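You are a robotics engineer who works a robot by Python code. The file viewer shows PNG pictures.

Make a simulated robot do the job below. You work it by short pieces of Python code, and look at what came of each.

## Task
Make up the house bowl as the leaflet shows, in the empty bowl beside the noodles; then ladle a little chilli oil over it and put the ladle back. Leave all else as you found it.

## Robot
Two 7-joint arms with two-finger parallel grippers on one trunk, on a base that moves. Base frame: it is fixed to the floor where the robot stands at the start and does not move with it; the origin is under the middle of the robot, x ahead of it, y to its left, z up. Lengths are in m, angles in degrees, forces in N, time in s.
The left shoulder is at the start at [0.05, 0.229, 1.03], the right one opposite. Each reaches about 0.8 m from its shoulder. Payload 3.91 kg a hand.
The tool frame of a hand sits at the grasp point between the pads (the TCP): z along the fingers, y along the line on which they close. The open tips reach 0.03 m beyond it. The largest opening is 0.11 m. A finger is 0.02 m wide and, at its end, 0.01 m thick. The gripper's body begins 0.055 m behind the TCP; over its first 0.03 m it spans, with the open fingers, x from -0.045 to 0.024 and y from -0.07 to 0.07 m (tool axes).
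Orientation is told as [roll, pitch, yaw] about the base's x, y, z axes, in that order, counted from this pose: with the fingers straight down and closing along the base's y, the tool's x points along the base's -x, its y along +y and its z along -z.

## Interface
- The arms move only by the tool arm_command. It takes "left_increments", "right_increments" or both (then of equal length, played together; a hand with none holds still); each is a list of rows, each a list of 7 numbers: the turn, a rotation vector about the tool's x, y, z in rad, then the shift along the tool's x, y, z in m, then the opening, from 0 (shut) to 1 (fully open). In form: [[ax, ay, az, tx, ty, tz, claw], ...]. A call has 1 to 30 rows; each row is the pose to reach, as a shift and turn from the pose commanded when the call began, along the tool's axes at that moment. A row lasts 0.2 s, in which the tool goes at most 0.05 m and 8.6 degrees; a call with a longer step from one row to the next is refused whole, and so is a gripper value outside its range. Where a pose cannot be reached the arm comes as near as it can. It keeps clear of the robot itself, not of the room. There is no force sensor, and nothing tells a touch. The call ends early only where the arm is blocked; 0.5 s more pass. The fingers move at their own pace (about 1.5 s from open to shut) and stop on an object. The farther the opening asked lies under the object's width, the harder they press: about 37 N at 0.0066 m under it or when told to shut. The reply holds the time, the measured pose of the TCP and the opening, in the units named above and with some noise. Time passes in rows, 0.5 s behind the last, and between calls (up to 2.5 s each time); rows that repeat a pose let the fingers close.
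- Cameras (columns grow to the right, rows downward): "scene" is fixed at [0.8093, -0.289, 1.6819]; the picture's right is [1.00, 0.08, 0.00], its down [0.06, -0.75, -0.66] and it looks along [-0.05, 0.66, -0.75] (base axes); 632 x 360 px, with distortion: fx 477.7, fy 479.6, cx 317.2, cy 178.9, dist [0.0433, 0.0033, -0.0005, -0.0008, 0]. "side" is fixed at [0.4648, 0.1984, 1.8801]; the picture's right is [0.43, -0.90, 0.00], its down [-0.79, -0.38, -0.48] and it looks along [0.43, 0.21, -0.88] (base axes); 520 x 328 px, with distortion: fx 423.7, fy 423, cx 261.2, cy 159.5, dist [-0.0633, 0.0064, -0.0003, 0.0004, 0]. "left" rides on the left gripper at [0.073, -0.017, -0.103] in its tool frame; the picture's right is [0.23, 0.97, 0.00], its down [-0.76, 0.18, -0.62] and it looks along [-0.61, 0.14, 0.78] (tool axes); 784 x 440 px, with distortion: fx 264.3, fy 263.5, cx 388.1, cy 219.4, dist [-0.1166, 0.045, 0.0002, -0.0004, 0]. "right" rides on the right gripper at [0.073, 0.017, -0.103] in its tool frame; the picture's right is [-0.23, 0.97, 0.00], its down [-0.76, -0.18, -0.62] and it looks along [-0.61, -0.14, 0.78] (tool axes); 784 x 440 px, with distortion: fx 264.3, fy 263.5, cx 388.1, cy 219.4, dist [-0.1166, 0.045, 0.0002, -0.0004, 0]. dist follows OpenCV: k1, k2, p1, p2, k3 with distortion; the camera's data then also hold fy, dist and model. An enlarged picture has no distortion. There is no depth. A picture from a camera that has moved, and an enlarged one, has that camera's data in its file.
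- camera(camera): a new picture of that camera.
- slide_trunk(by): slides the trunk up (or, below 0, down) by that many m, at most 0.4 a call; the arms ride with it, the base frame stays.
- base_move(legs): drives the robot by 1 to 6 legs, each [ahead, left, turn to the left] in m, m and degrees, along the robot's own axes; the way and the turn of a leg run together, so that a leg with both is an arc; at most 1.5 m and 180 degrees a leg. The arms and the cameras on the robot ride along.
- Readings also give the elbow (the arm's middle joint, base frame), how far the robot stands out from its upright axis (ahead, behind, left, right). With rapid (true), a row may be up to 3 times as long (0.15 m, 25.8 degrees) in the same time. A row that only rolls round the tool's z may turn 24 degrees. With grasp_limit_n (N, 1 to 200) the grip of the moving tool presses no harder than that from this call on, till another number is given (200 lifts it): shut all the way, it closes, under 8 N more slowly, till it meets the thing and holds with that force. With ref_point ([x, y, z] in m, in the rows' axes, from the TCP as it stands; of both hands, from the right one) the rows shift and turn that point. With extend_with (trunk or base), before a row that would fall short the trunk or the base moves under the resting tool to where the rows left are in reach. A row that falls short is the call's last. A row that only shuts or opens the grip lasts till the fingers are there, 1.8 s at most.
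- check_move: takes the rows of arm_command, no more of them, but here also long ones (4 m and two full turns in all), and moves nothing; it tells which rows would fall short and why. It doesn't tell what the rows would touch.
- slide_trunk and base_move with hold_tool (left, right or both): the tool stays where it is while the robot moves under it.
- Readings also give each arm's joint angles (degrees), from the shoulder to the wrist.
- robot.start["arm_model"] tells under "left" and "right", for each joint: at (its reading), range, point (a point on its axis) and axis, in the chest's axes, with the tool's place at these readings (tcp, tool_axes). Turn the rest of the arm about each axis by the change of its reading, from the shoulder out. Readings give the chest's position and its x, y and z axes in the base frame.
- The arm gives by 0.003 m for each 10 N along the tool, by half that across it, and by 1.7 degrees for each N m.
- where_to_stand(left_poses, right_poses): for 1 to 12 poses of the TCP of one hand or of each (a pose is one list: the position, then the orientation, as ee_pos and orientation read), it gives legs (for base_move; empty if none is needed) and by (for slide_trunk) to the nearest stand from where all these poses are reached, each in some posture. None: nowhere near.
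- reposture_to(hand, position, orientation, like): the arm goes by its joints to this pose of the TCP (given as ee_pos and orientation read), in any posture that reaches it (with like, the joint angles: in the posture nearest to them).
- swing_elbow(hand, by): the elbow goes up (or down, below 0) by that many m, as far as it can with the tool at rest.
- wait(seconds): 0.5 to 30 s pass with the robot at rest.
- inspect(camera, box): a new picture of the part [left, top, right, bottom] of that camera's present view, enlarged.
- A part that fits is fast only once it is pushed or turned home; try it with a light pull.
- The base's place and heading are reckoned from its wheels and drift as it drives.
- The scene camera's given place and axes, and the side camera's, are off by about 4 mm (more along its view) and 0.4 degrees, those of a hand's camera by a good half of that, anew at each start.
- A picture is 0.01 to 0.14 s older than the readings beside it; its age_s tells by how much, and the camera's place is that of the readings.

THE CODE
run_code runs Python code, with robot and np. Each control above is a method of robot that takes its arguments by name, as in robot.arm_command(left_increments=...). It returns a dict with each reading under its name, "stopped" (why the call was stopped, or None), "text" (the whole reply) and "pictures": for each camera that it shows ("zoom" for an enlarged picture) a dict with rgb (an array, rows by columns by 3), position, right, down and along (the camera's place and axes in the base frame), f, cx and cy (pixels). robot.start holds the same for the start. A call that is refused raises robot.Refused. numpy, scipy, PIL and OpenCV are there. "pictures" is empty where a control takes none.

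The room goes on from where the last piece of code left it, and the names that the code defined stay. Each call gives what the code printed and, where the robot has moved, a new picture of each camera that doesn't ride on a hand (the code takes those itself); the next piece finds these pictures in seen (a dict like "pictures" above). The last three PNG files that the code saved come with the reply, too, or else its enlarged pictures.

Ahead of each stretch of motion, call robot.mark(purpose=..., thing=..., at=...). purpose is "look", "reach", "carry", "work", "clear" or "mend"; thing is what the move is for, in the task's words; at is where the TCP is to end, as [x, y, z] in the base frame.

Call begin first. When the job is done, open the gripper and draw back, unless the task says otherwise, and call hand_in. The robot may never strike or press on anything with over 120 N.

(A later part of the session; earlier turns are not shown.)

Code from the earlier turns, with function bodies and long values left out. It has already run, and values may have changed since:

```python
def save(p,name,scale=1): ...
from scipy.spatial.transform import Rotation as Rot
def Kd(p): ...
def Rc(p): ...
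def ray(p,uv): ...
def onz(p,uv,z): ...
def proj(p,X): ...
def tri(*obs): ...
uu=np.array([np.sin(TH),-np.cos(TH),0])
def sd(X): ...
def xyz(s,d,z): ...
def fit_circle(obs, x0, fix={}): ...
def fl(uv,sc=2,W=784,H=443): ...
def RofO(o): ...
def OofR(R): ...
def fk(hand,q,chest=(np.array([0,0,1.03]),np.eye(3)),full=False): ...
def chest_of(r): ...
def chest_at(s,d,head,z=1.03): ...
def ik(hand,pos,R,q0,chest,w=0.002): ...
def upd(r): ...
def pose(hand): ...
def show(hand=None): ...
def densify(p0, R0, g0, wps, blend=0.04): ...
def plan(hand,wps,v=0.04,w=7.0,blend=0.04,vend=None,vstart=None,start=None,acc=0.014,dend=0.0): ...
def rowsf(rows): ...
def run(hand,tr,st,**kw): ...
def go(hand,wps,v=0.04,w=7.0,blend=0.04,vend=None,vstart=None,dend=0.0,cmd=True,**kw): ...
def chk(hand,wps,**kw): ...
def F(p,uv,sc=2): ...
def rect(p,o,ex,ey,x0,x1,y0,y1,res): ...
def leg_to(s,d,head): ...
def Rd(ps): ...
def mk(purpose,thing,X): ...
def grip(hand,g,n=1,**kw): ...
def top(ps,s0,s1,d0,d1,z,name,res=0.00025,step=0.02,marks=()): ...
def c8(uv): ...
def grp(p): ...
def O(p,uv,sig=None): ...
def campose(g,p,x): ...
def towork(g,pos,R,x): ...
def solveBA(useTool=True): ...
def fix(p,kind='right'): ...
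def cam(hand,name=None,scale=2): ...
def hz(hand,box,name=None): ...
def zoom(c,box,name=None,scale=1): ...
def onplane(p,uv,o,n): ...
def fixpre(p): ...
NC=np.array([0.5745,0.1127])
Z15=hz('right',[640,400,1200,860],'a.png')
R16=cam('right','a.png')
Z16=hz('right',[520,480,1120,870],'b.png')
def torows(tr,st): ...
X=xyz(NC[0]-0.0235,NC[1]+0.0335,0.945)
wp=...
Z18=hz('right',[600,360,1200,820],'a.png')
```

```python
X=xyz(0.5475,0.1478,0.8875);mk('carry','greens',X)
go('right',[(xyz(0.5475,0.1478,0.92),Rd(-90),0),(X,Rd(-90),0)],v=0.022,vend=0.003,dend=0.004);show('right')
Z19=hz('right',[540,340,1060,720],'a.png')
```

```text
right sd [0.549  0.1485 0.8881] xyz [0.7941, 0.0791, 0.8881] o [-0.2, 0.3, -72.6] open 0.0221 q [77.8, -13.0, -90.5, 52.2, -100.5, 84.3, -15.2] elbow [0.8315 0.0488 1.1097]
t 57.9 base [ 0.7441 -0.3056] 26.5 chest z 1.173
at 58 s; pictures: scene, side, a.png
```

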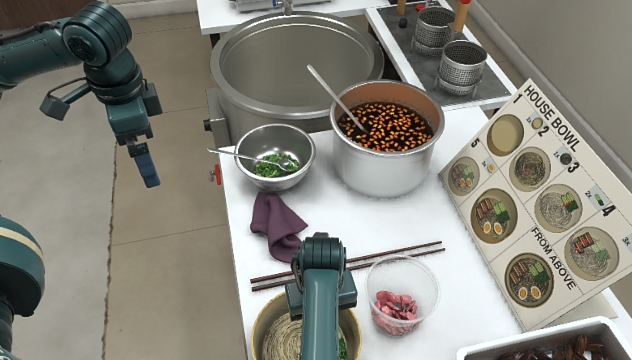

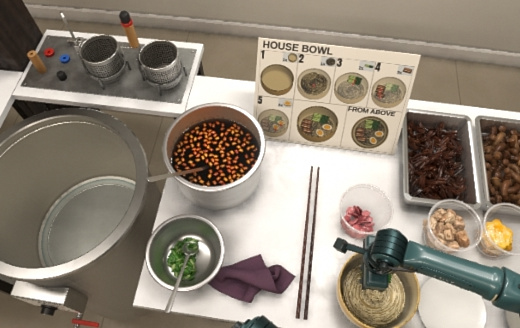

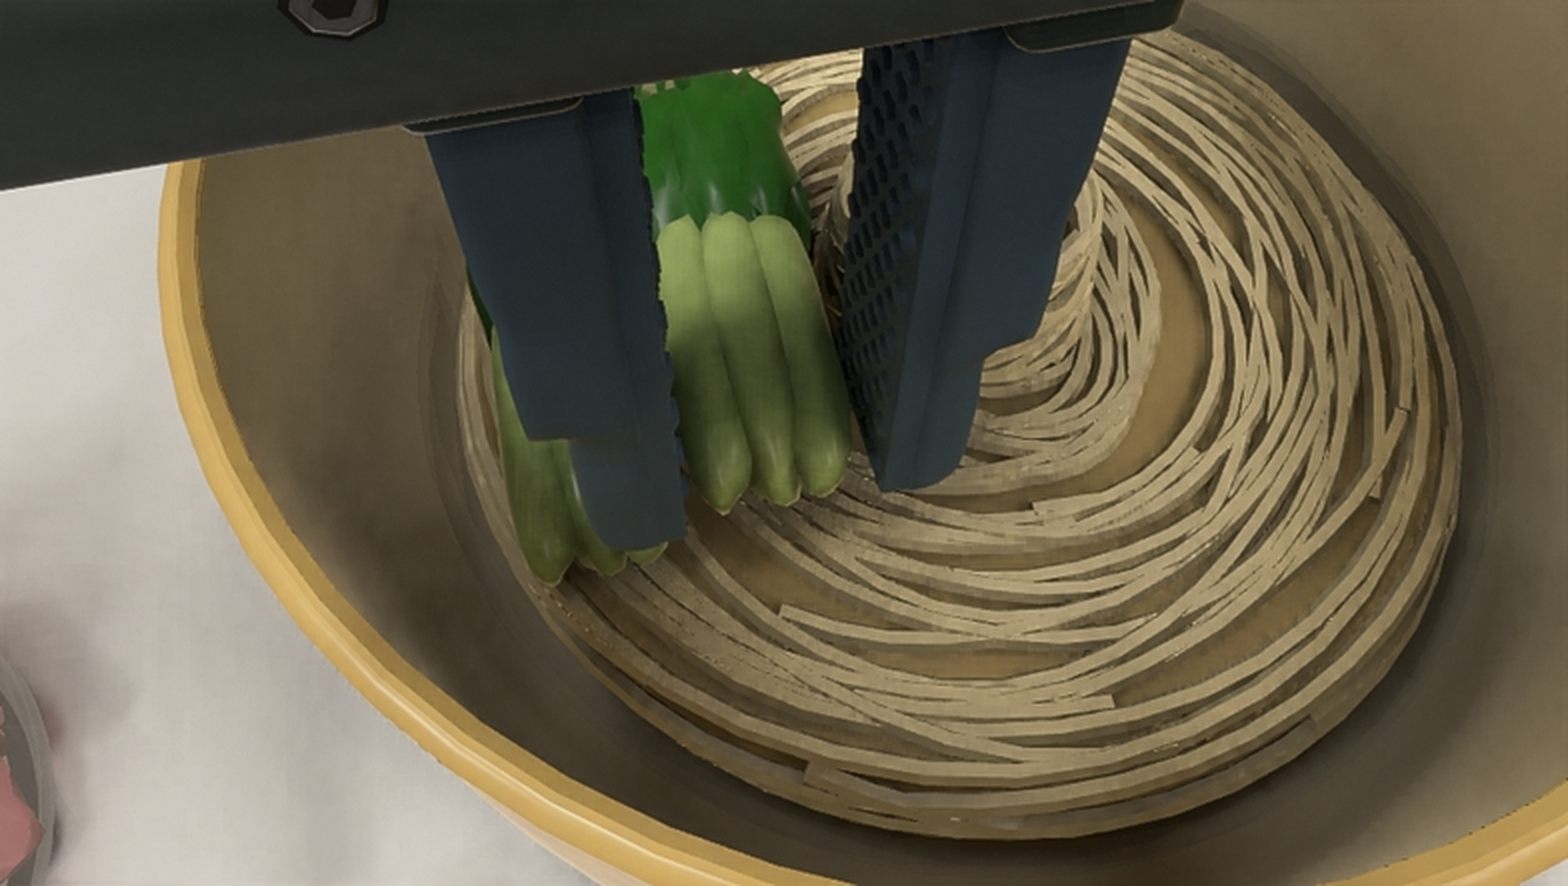

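```python
mk('clear','greens',xyz(0.547,0.147,0.965))
grip('right',0.25)
go('right',[(xyz(0.5465,0.1475,0.965),Rd(-90),0.25)],v=0.035,vstart=0.004,vend=0.03)
Z20=hz('right',[600,360,1200,820],'a.png')
top([Z20],NC[0]-0.1,NC[0]+0.1,NC[1]-0.1,NC[1]+0.1,0.85,'b.png',res=0.0002,step=0.01)
ZS=zoom('side',[320,235,460,328],'c.png',2.5)
```

```text
at 60 s; pictures: scene, side, a.png, b.png, c.png
```

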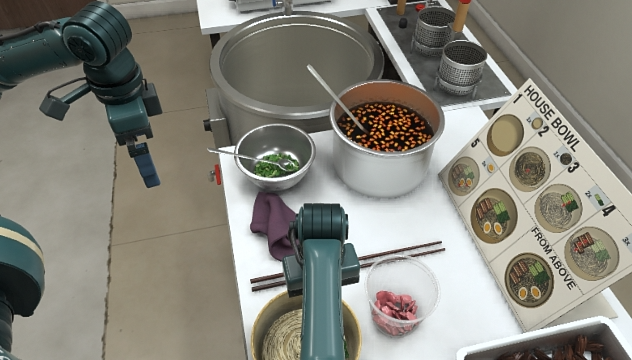

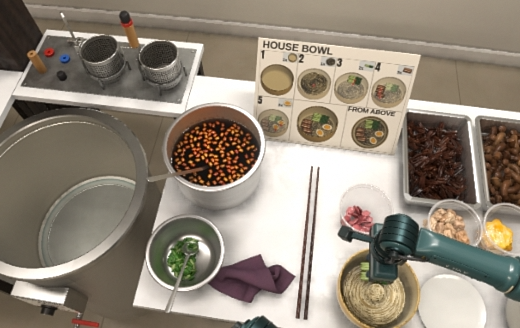

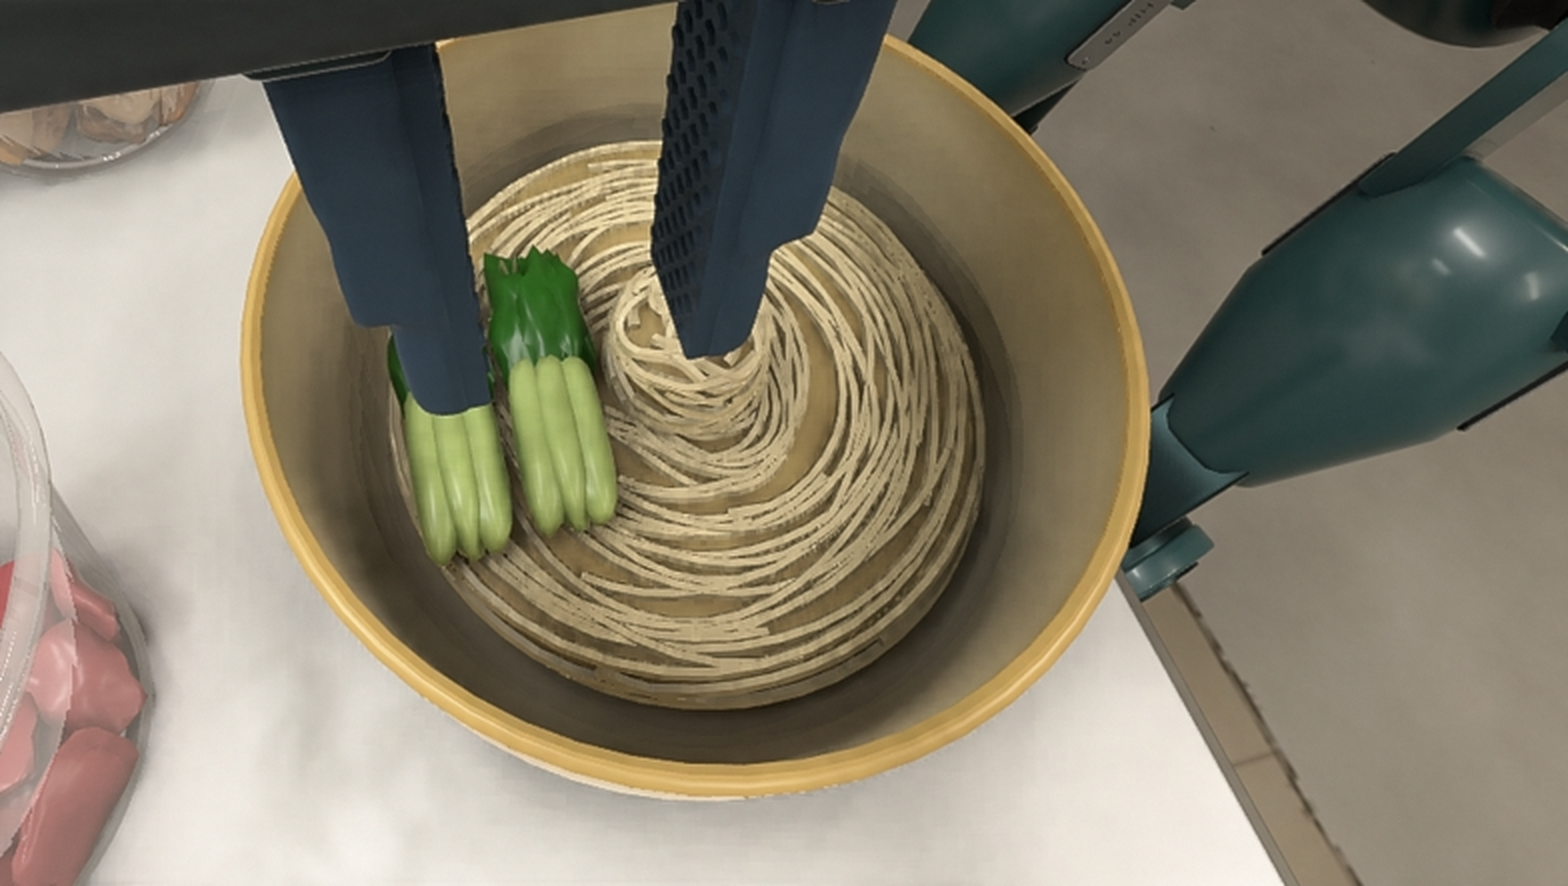

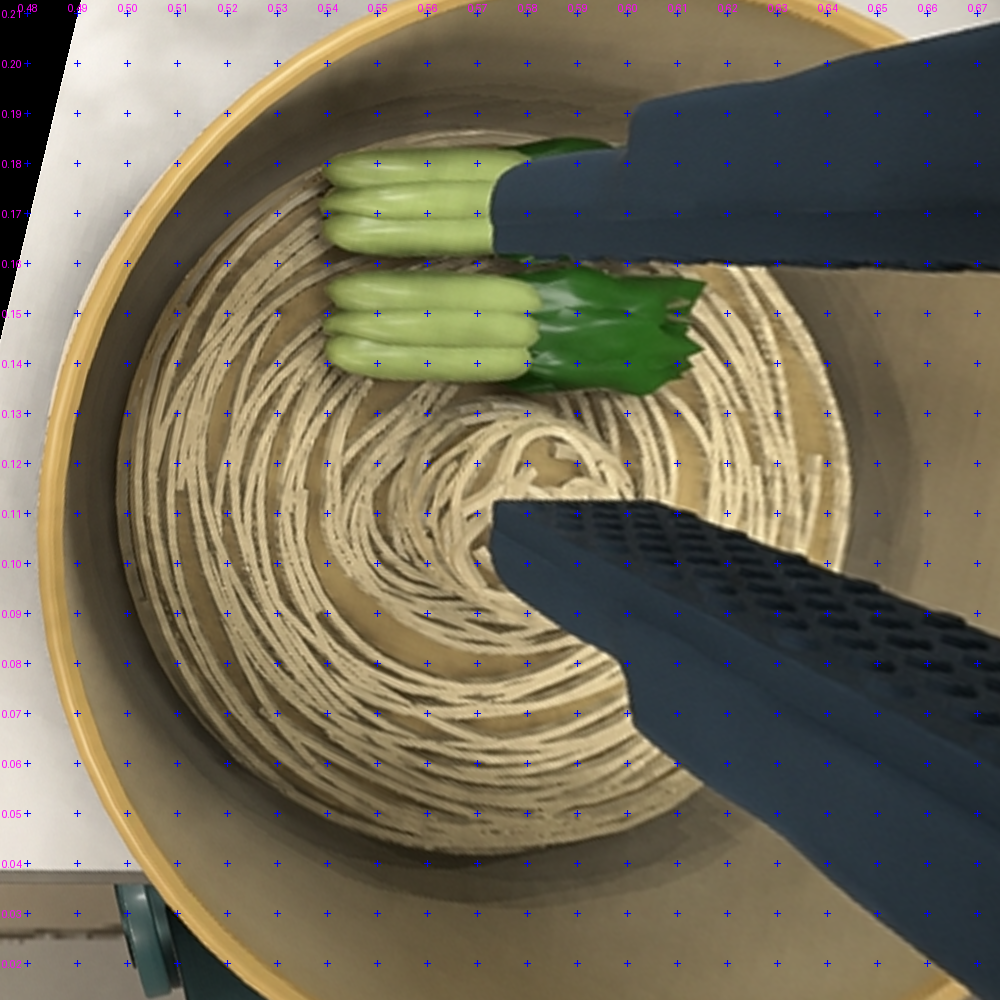

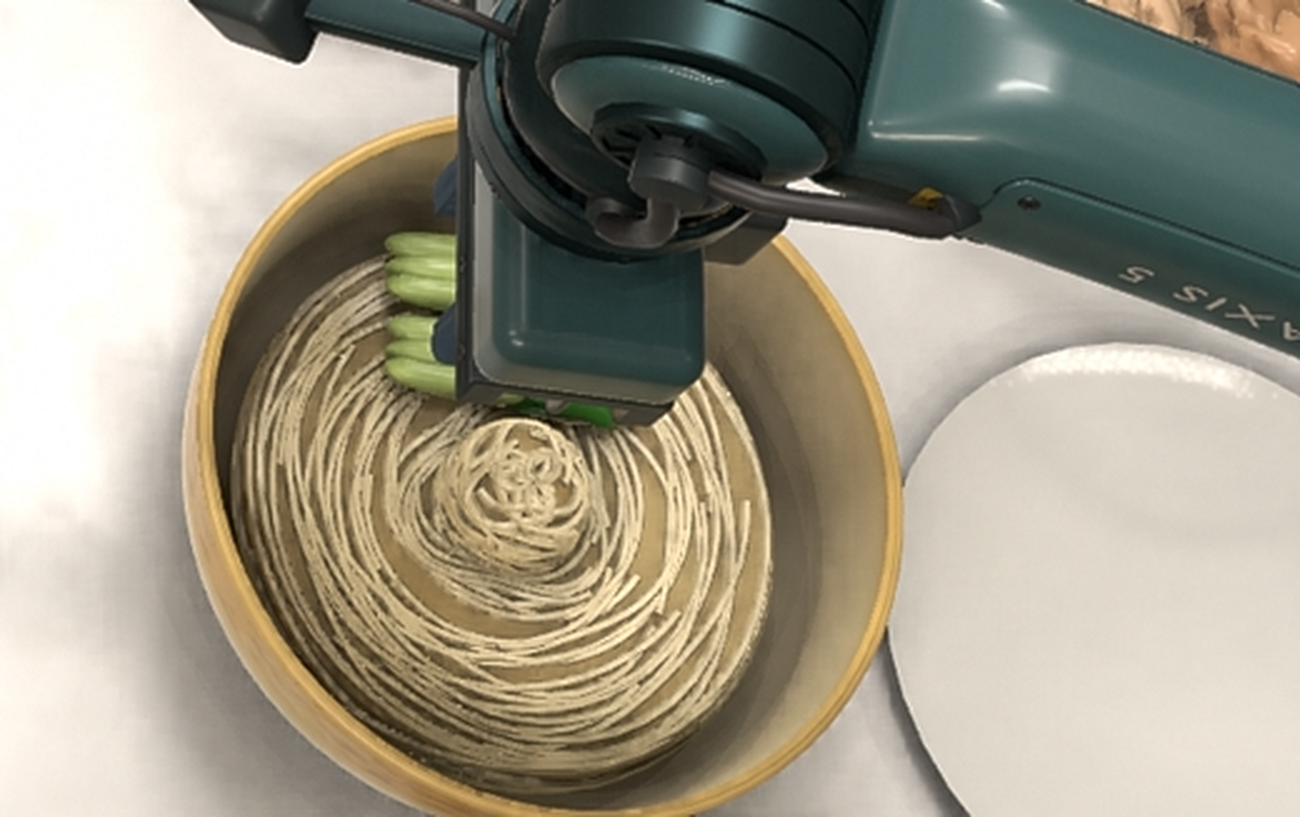

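```python
def Rt(ps,tilt): return RofO([0,-tilt,17.5+ps])
X=xyz(1.175,0.065,0.945);mk('reach','pork',X)
wp=[(xyz(0.59,0.145,1.03),Rd(-98),0.3),(xyz(0.92,0.12,1.06),Rd(-185),0.5),(xyz(1.17,0.075,1.04),Rt(-262,6),0.56),(X,Rt(-276,8),0.56)]
chk('right',wp,v=0.045,w=8.3)
go('right',wp,v=0.045,w=8.3,blend=0.06,vstart=0.02);show('right')
R21=cam('right','a.png');Z21=hz('right',[640,520,960,740],'b.png')
top([R21,Z21],1.10,1.22,0.0,0.12,0.809,'c.png',res=0.000125,step=0.01)
```

```text
26 every row is in reach
right sd [1.1762 0.0644 0.9434] xyz [0.9025, -0.5444, 0.9434] o [0.3, -8.0, 101.6] open 0.0619 q [73.2, 103.3, -83.7, 112.3, -82.6, 76.3, 112.6] elbow [ 1.2747 -0.2211  1.1886]
t 65.6 base [ 0.7441 -0.3056] 26.5 chest z 1.1704
at 66 s; pictures: scene, side, a.png, b.png, c.png
```

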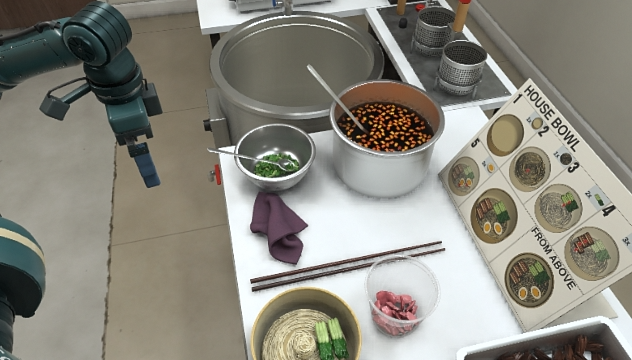

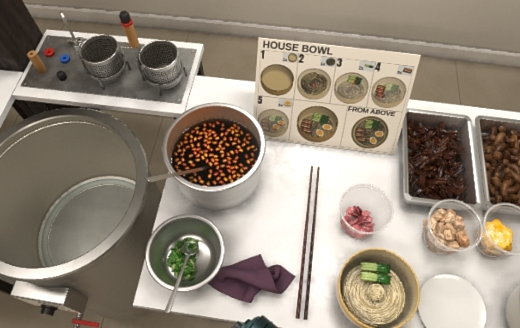

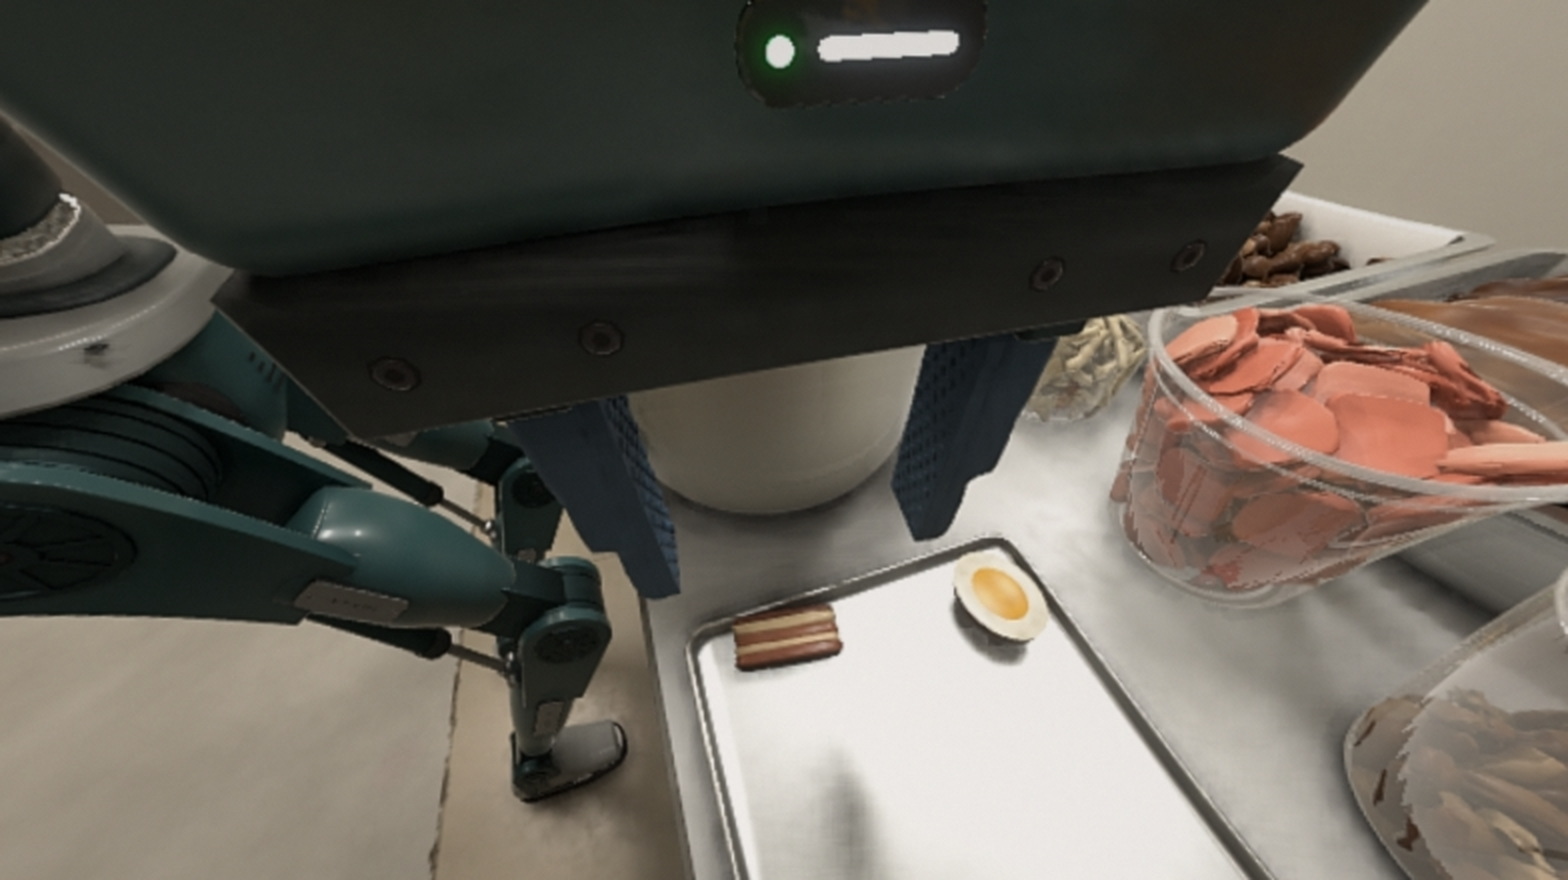

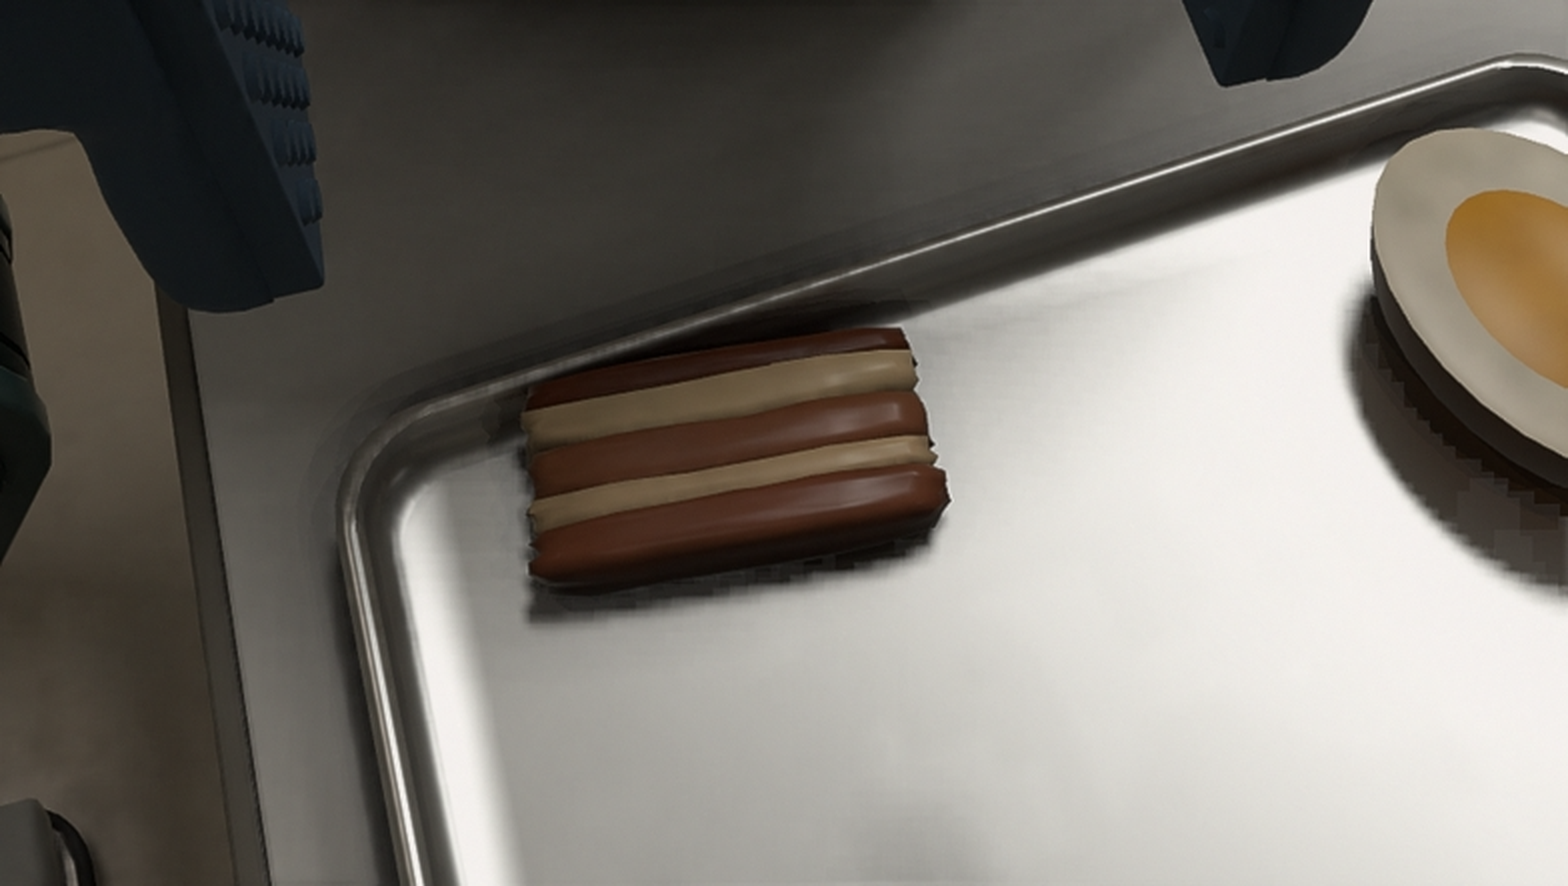

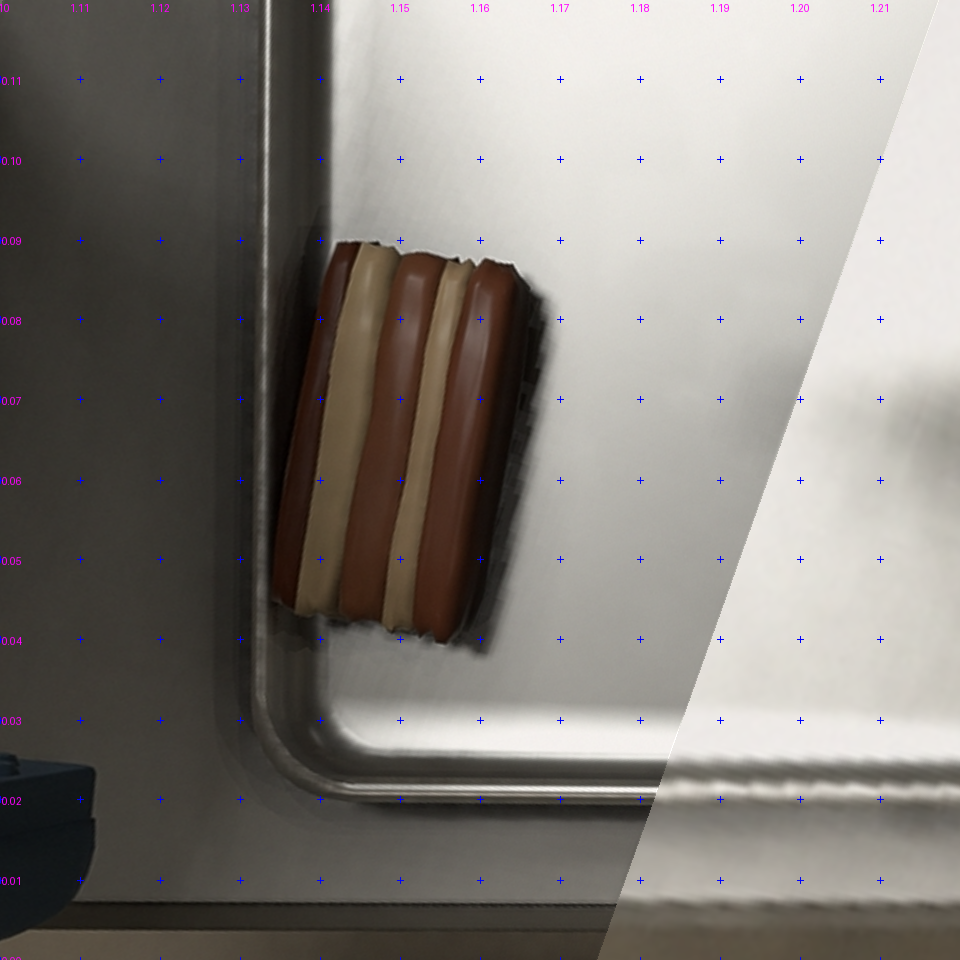

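```python
Rg=Rt(-279,8);tip=xyz(1.157,0.0648,0.8052);X=tip-0.03*Rg[:,2];mk('reach','pork',X)
go('right',[(X-0.05*Rg[:,2],Rg,0.5),(X,Rg,0.495)],v=0.028,vend=0.003,dend=0.005);show('right')
Z22=hz('right',[540,380,1060,720],'b.png')
grip('right',0.0,grasp_limit_n=8);show('right')
Z23=hz('right',[540,380,1060,720],'a.png')
```

```text
right sd [1.1606 0.0618 0.8356] xyz [0.8953, -0.5303, 0.8356] o [0.0, -8.0, 98.6] open 0.0557 q [63.1, 96.1, -94.1, 108.9, -89.8, 55.9, 118.4] elbow [ 1.2711 -0.1847  1.1727]
t 67.5 base [ 0.7441 -0.3056] 26.5 chest z 1.1704
right sd [1.1605 0.0617 0.8356] xyz [0.8952, -0.5302, 0.8356] o [0.0, -7.9, 98.6] open 0.0457 q [63.1, 96.1, -94.1, 109.0, -90.1, 56.0, 118.7] elbow [ 1.2711 -0.1847  1.1727]
t 68.7 base [ 0.7441 -0.3056] 26.5 chest z 1.1704
at 69 s; pictures: scene, side, b.png, a.png
```

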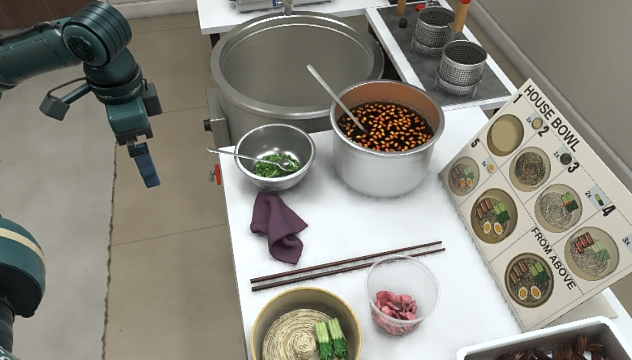

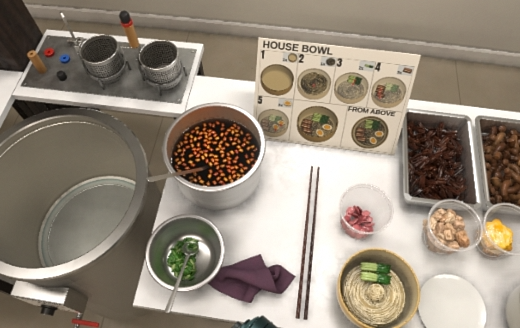

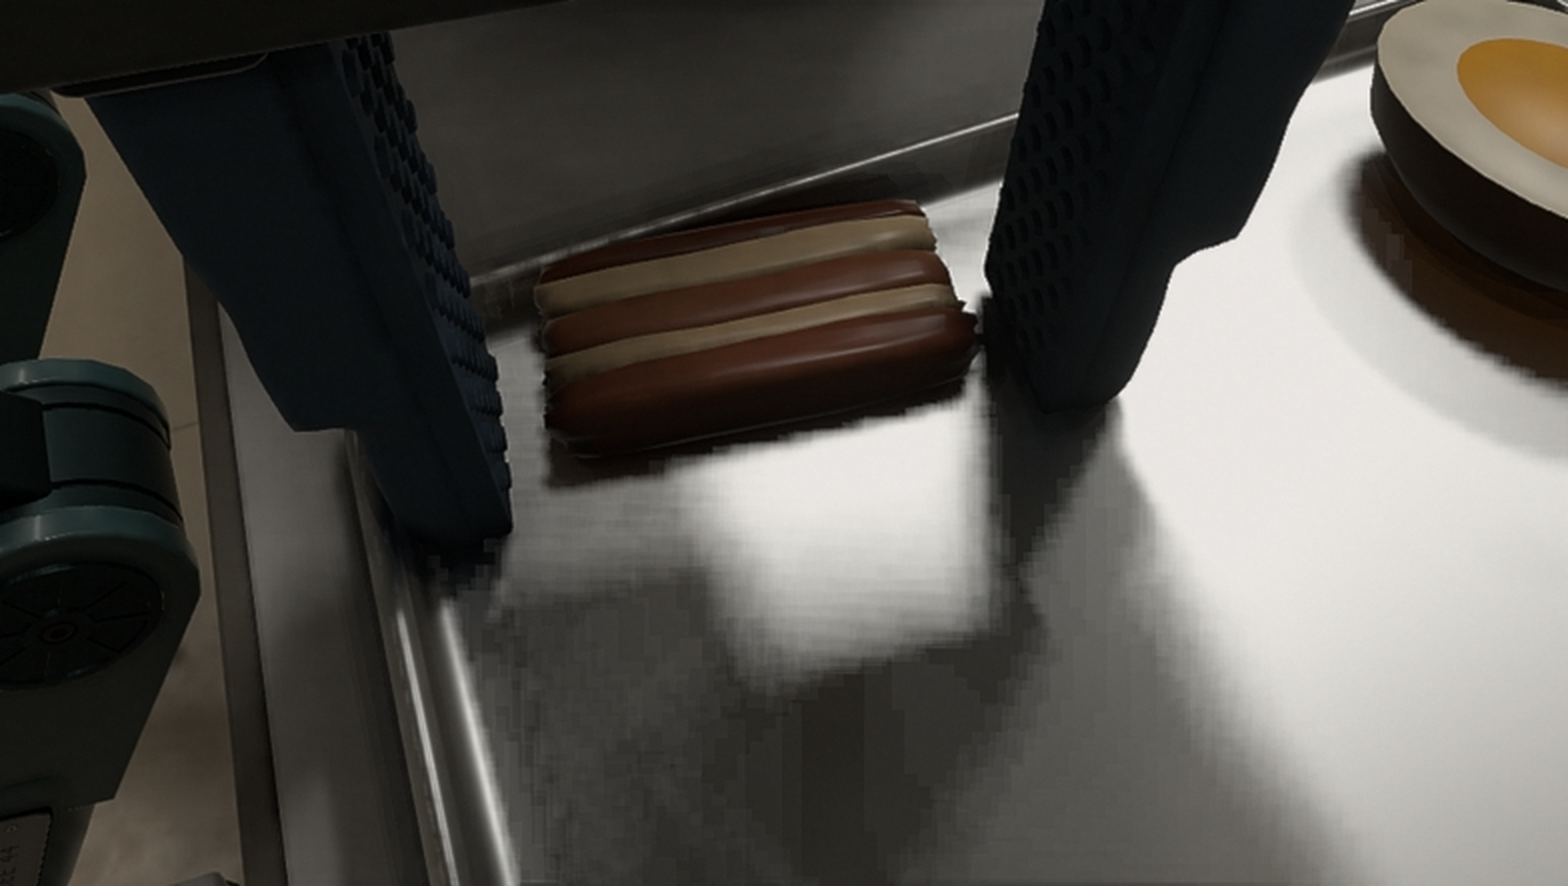

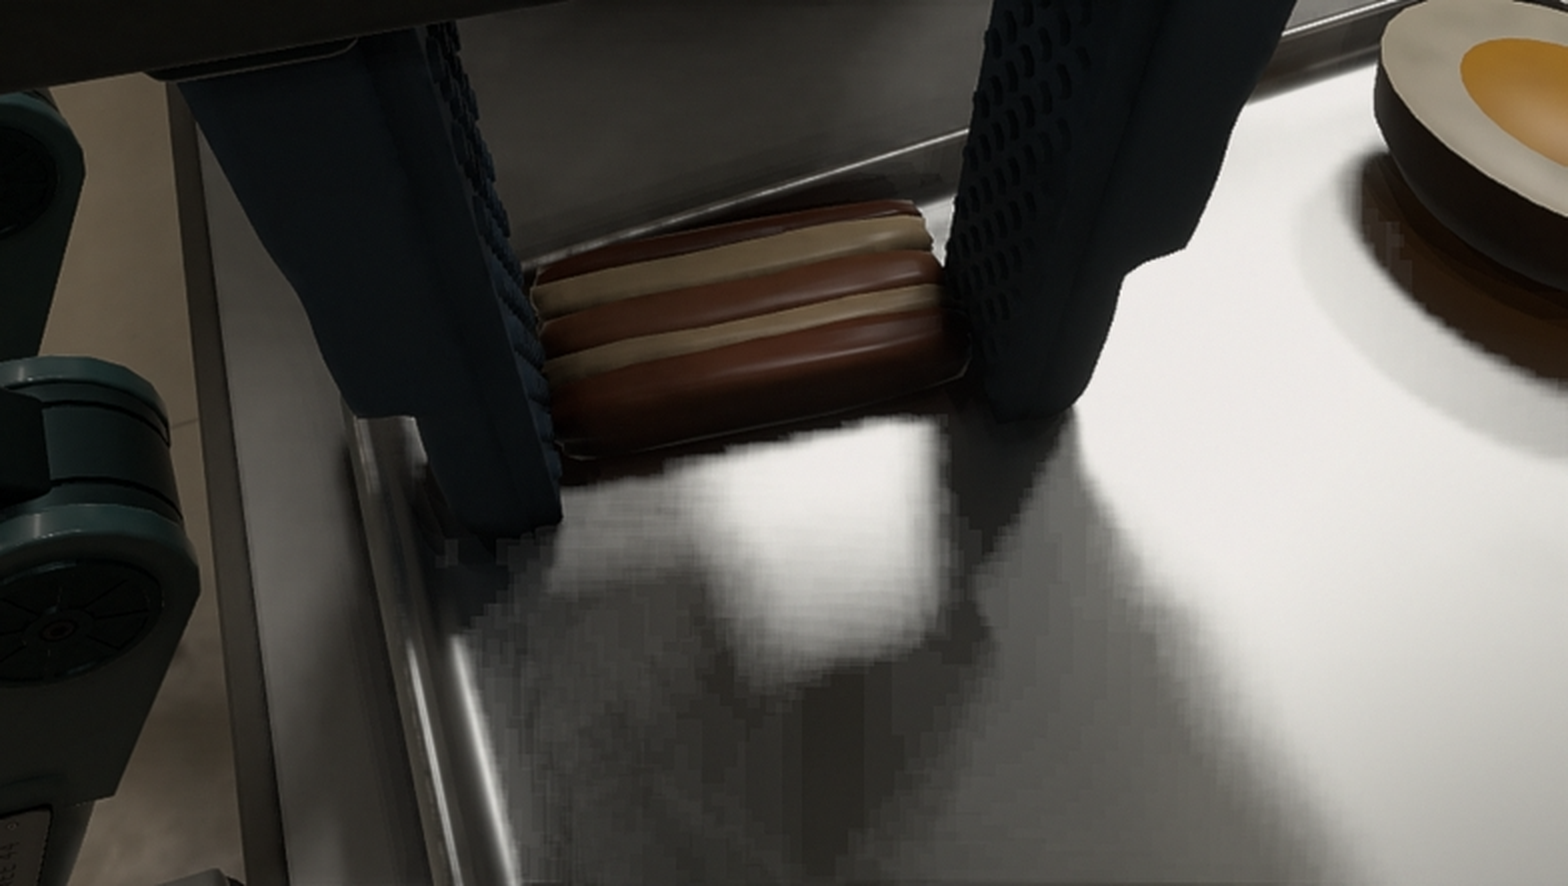

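```python
Rp=Rt(-180,8);Xp=xyz(0.5465,0.0805,0.879);mk('carry','pork',Xp)
p0=pose('right')[0]
wp=[(p0-0.11*Rg[:,2],Rg,0),(xyz(1.16,0.085,1.035),Rt(-268,8),0),(xyz(0.9,0.11,1.055),Rt(-225,8),0),(xyz(0.59,0.092,1.02),Rt(-185,8),0),(Xp-0.065*Rp[:,2],Rp,0)]
go('right',wp,v=0.045,w=8.3,blend=0.06);show('right')
Z24=hz('right',[520,360,1120,860],'a.png')
top([Z24],NC[0]-0.1,NC[0]+0.1,NC[1]-0.1,NC[1]+0.1,0.845,'b.png',res=0.0002,step=0.01)
```

```text
right sd [0.546  0.0903 0.9422] xyz [0.7377, 0.0644, 0.9422] o [0.1, -8.3, -162.8] open 0.0457 q [81.3, -10.7, -85.6, 63.3, -92.0, 92.7, 83.2] elbow [0.8442 0.0597 1.1264]
t 73.5 base [ 0.7441 -0.3056] 26.5 chest z 1.1701
at 74 s; pictures: scene, side, a.png, b.png
```

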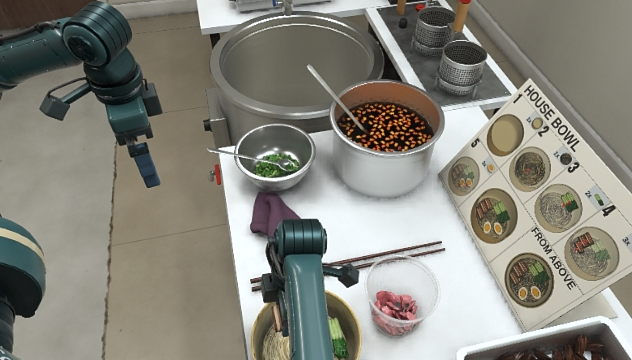

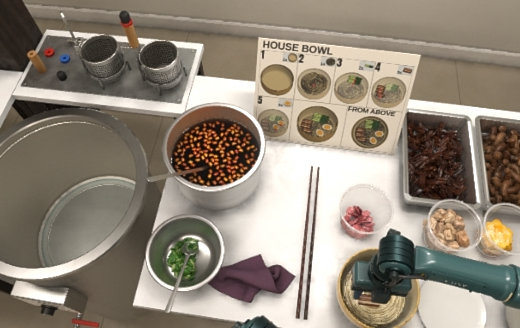

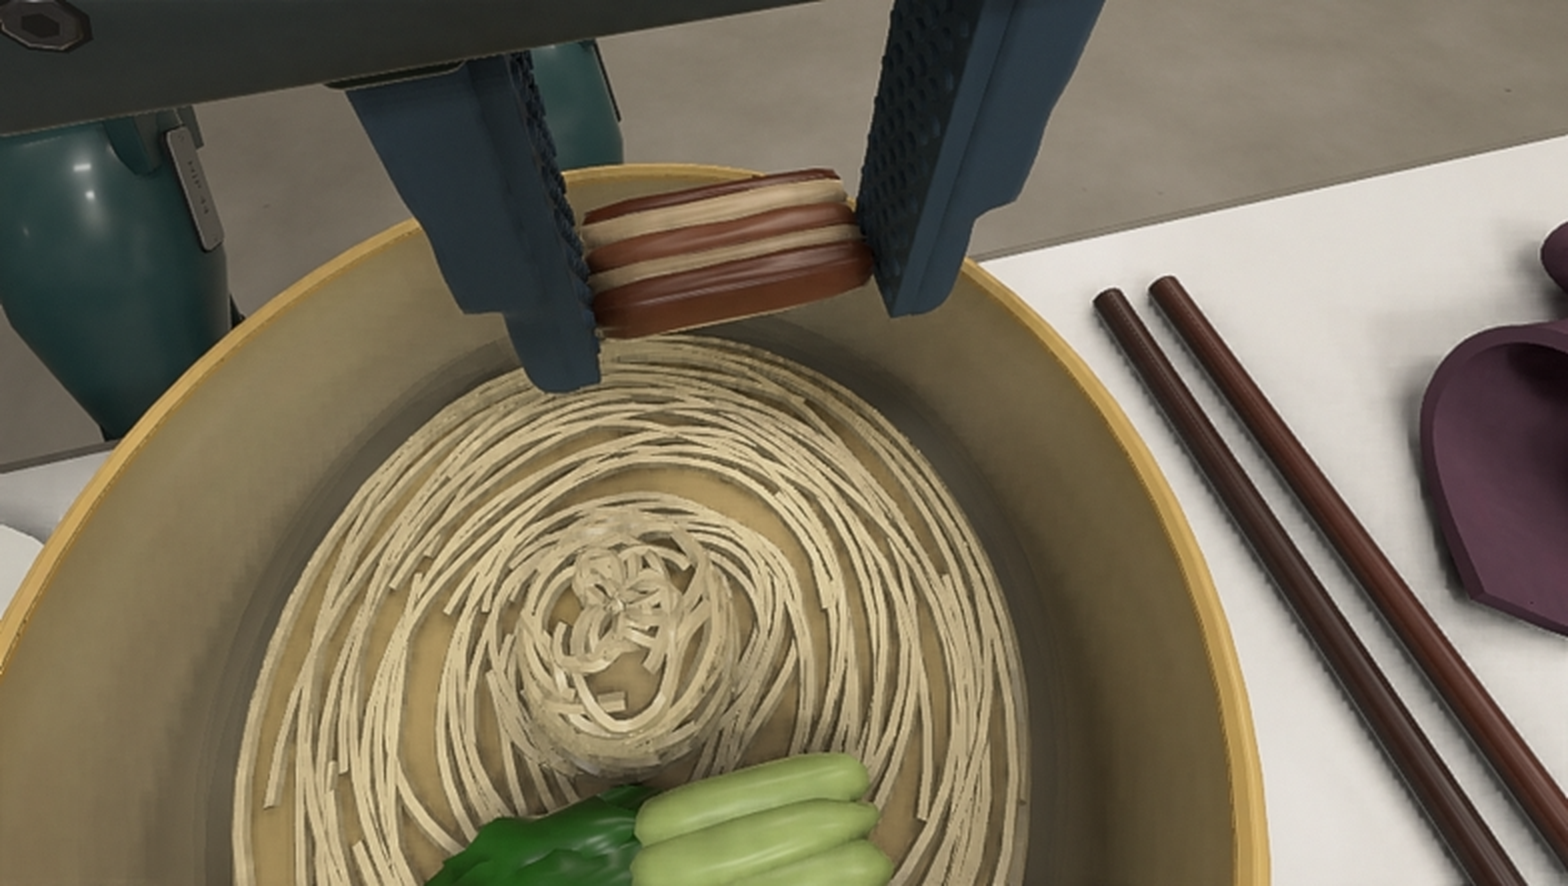

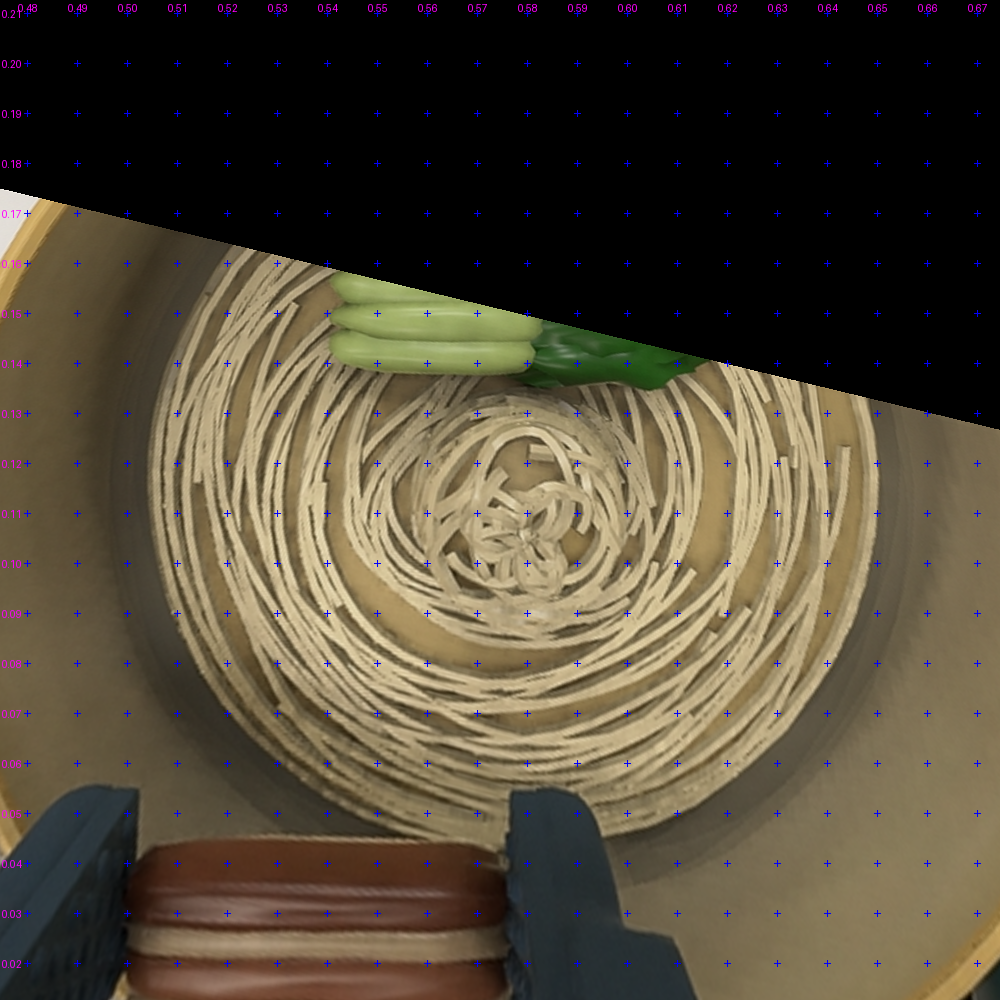

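```python
Xp=xyz(0.5485,0.0815,0.8795);mk('carry','pork',Xp)
go('right',[(Xp,Rp,0)],v=0.022,vend=0.003,dend=0.004);show('right')
Z25=hz('right',[520,360,1120,760],'b.png')
mk('clear','pork',Xp-0.085*Rp[:,2])
grip('right',0.465)
Z26=hz('right',[520,360,1120,760],'c.png')
go('right',[(Xp-0.085*Rp[:,2]+0.002*uu,Rp,0.465)],v=0.035,vstart=0.004,vend=0.03)
Z27=hz('right',[520,400,1120,880])
top([cam('right'),Z27],NC[0]-0.1,NC[0]+0.1,NC[1]-0.1,NC[1]+0.1,0.85,'a.png',res=0.0002,step=0.01)
```

```text
right sd [0.5487 0.0811 0.8782] xyz [0.7297, 0.0591, 0.8782] o [0.0, -8.3, -162.8] open 0.0457 q [75.4, -10.8, -90.2, 62.6, -95.6, 86.8, 82.6] elbow [0.8433 0.0539 1.0962]
t 74.9 base [ 0.7441 -0.3056] 26.5 chest z 1.17
at 77 s; pictures: scene, side, b.png, c.png, a.png
```

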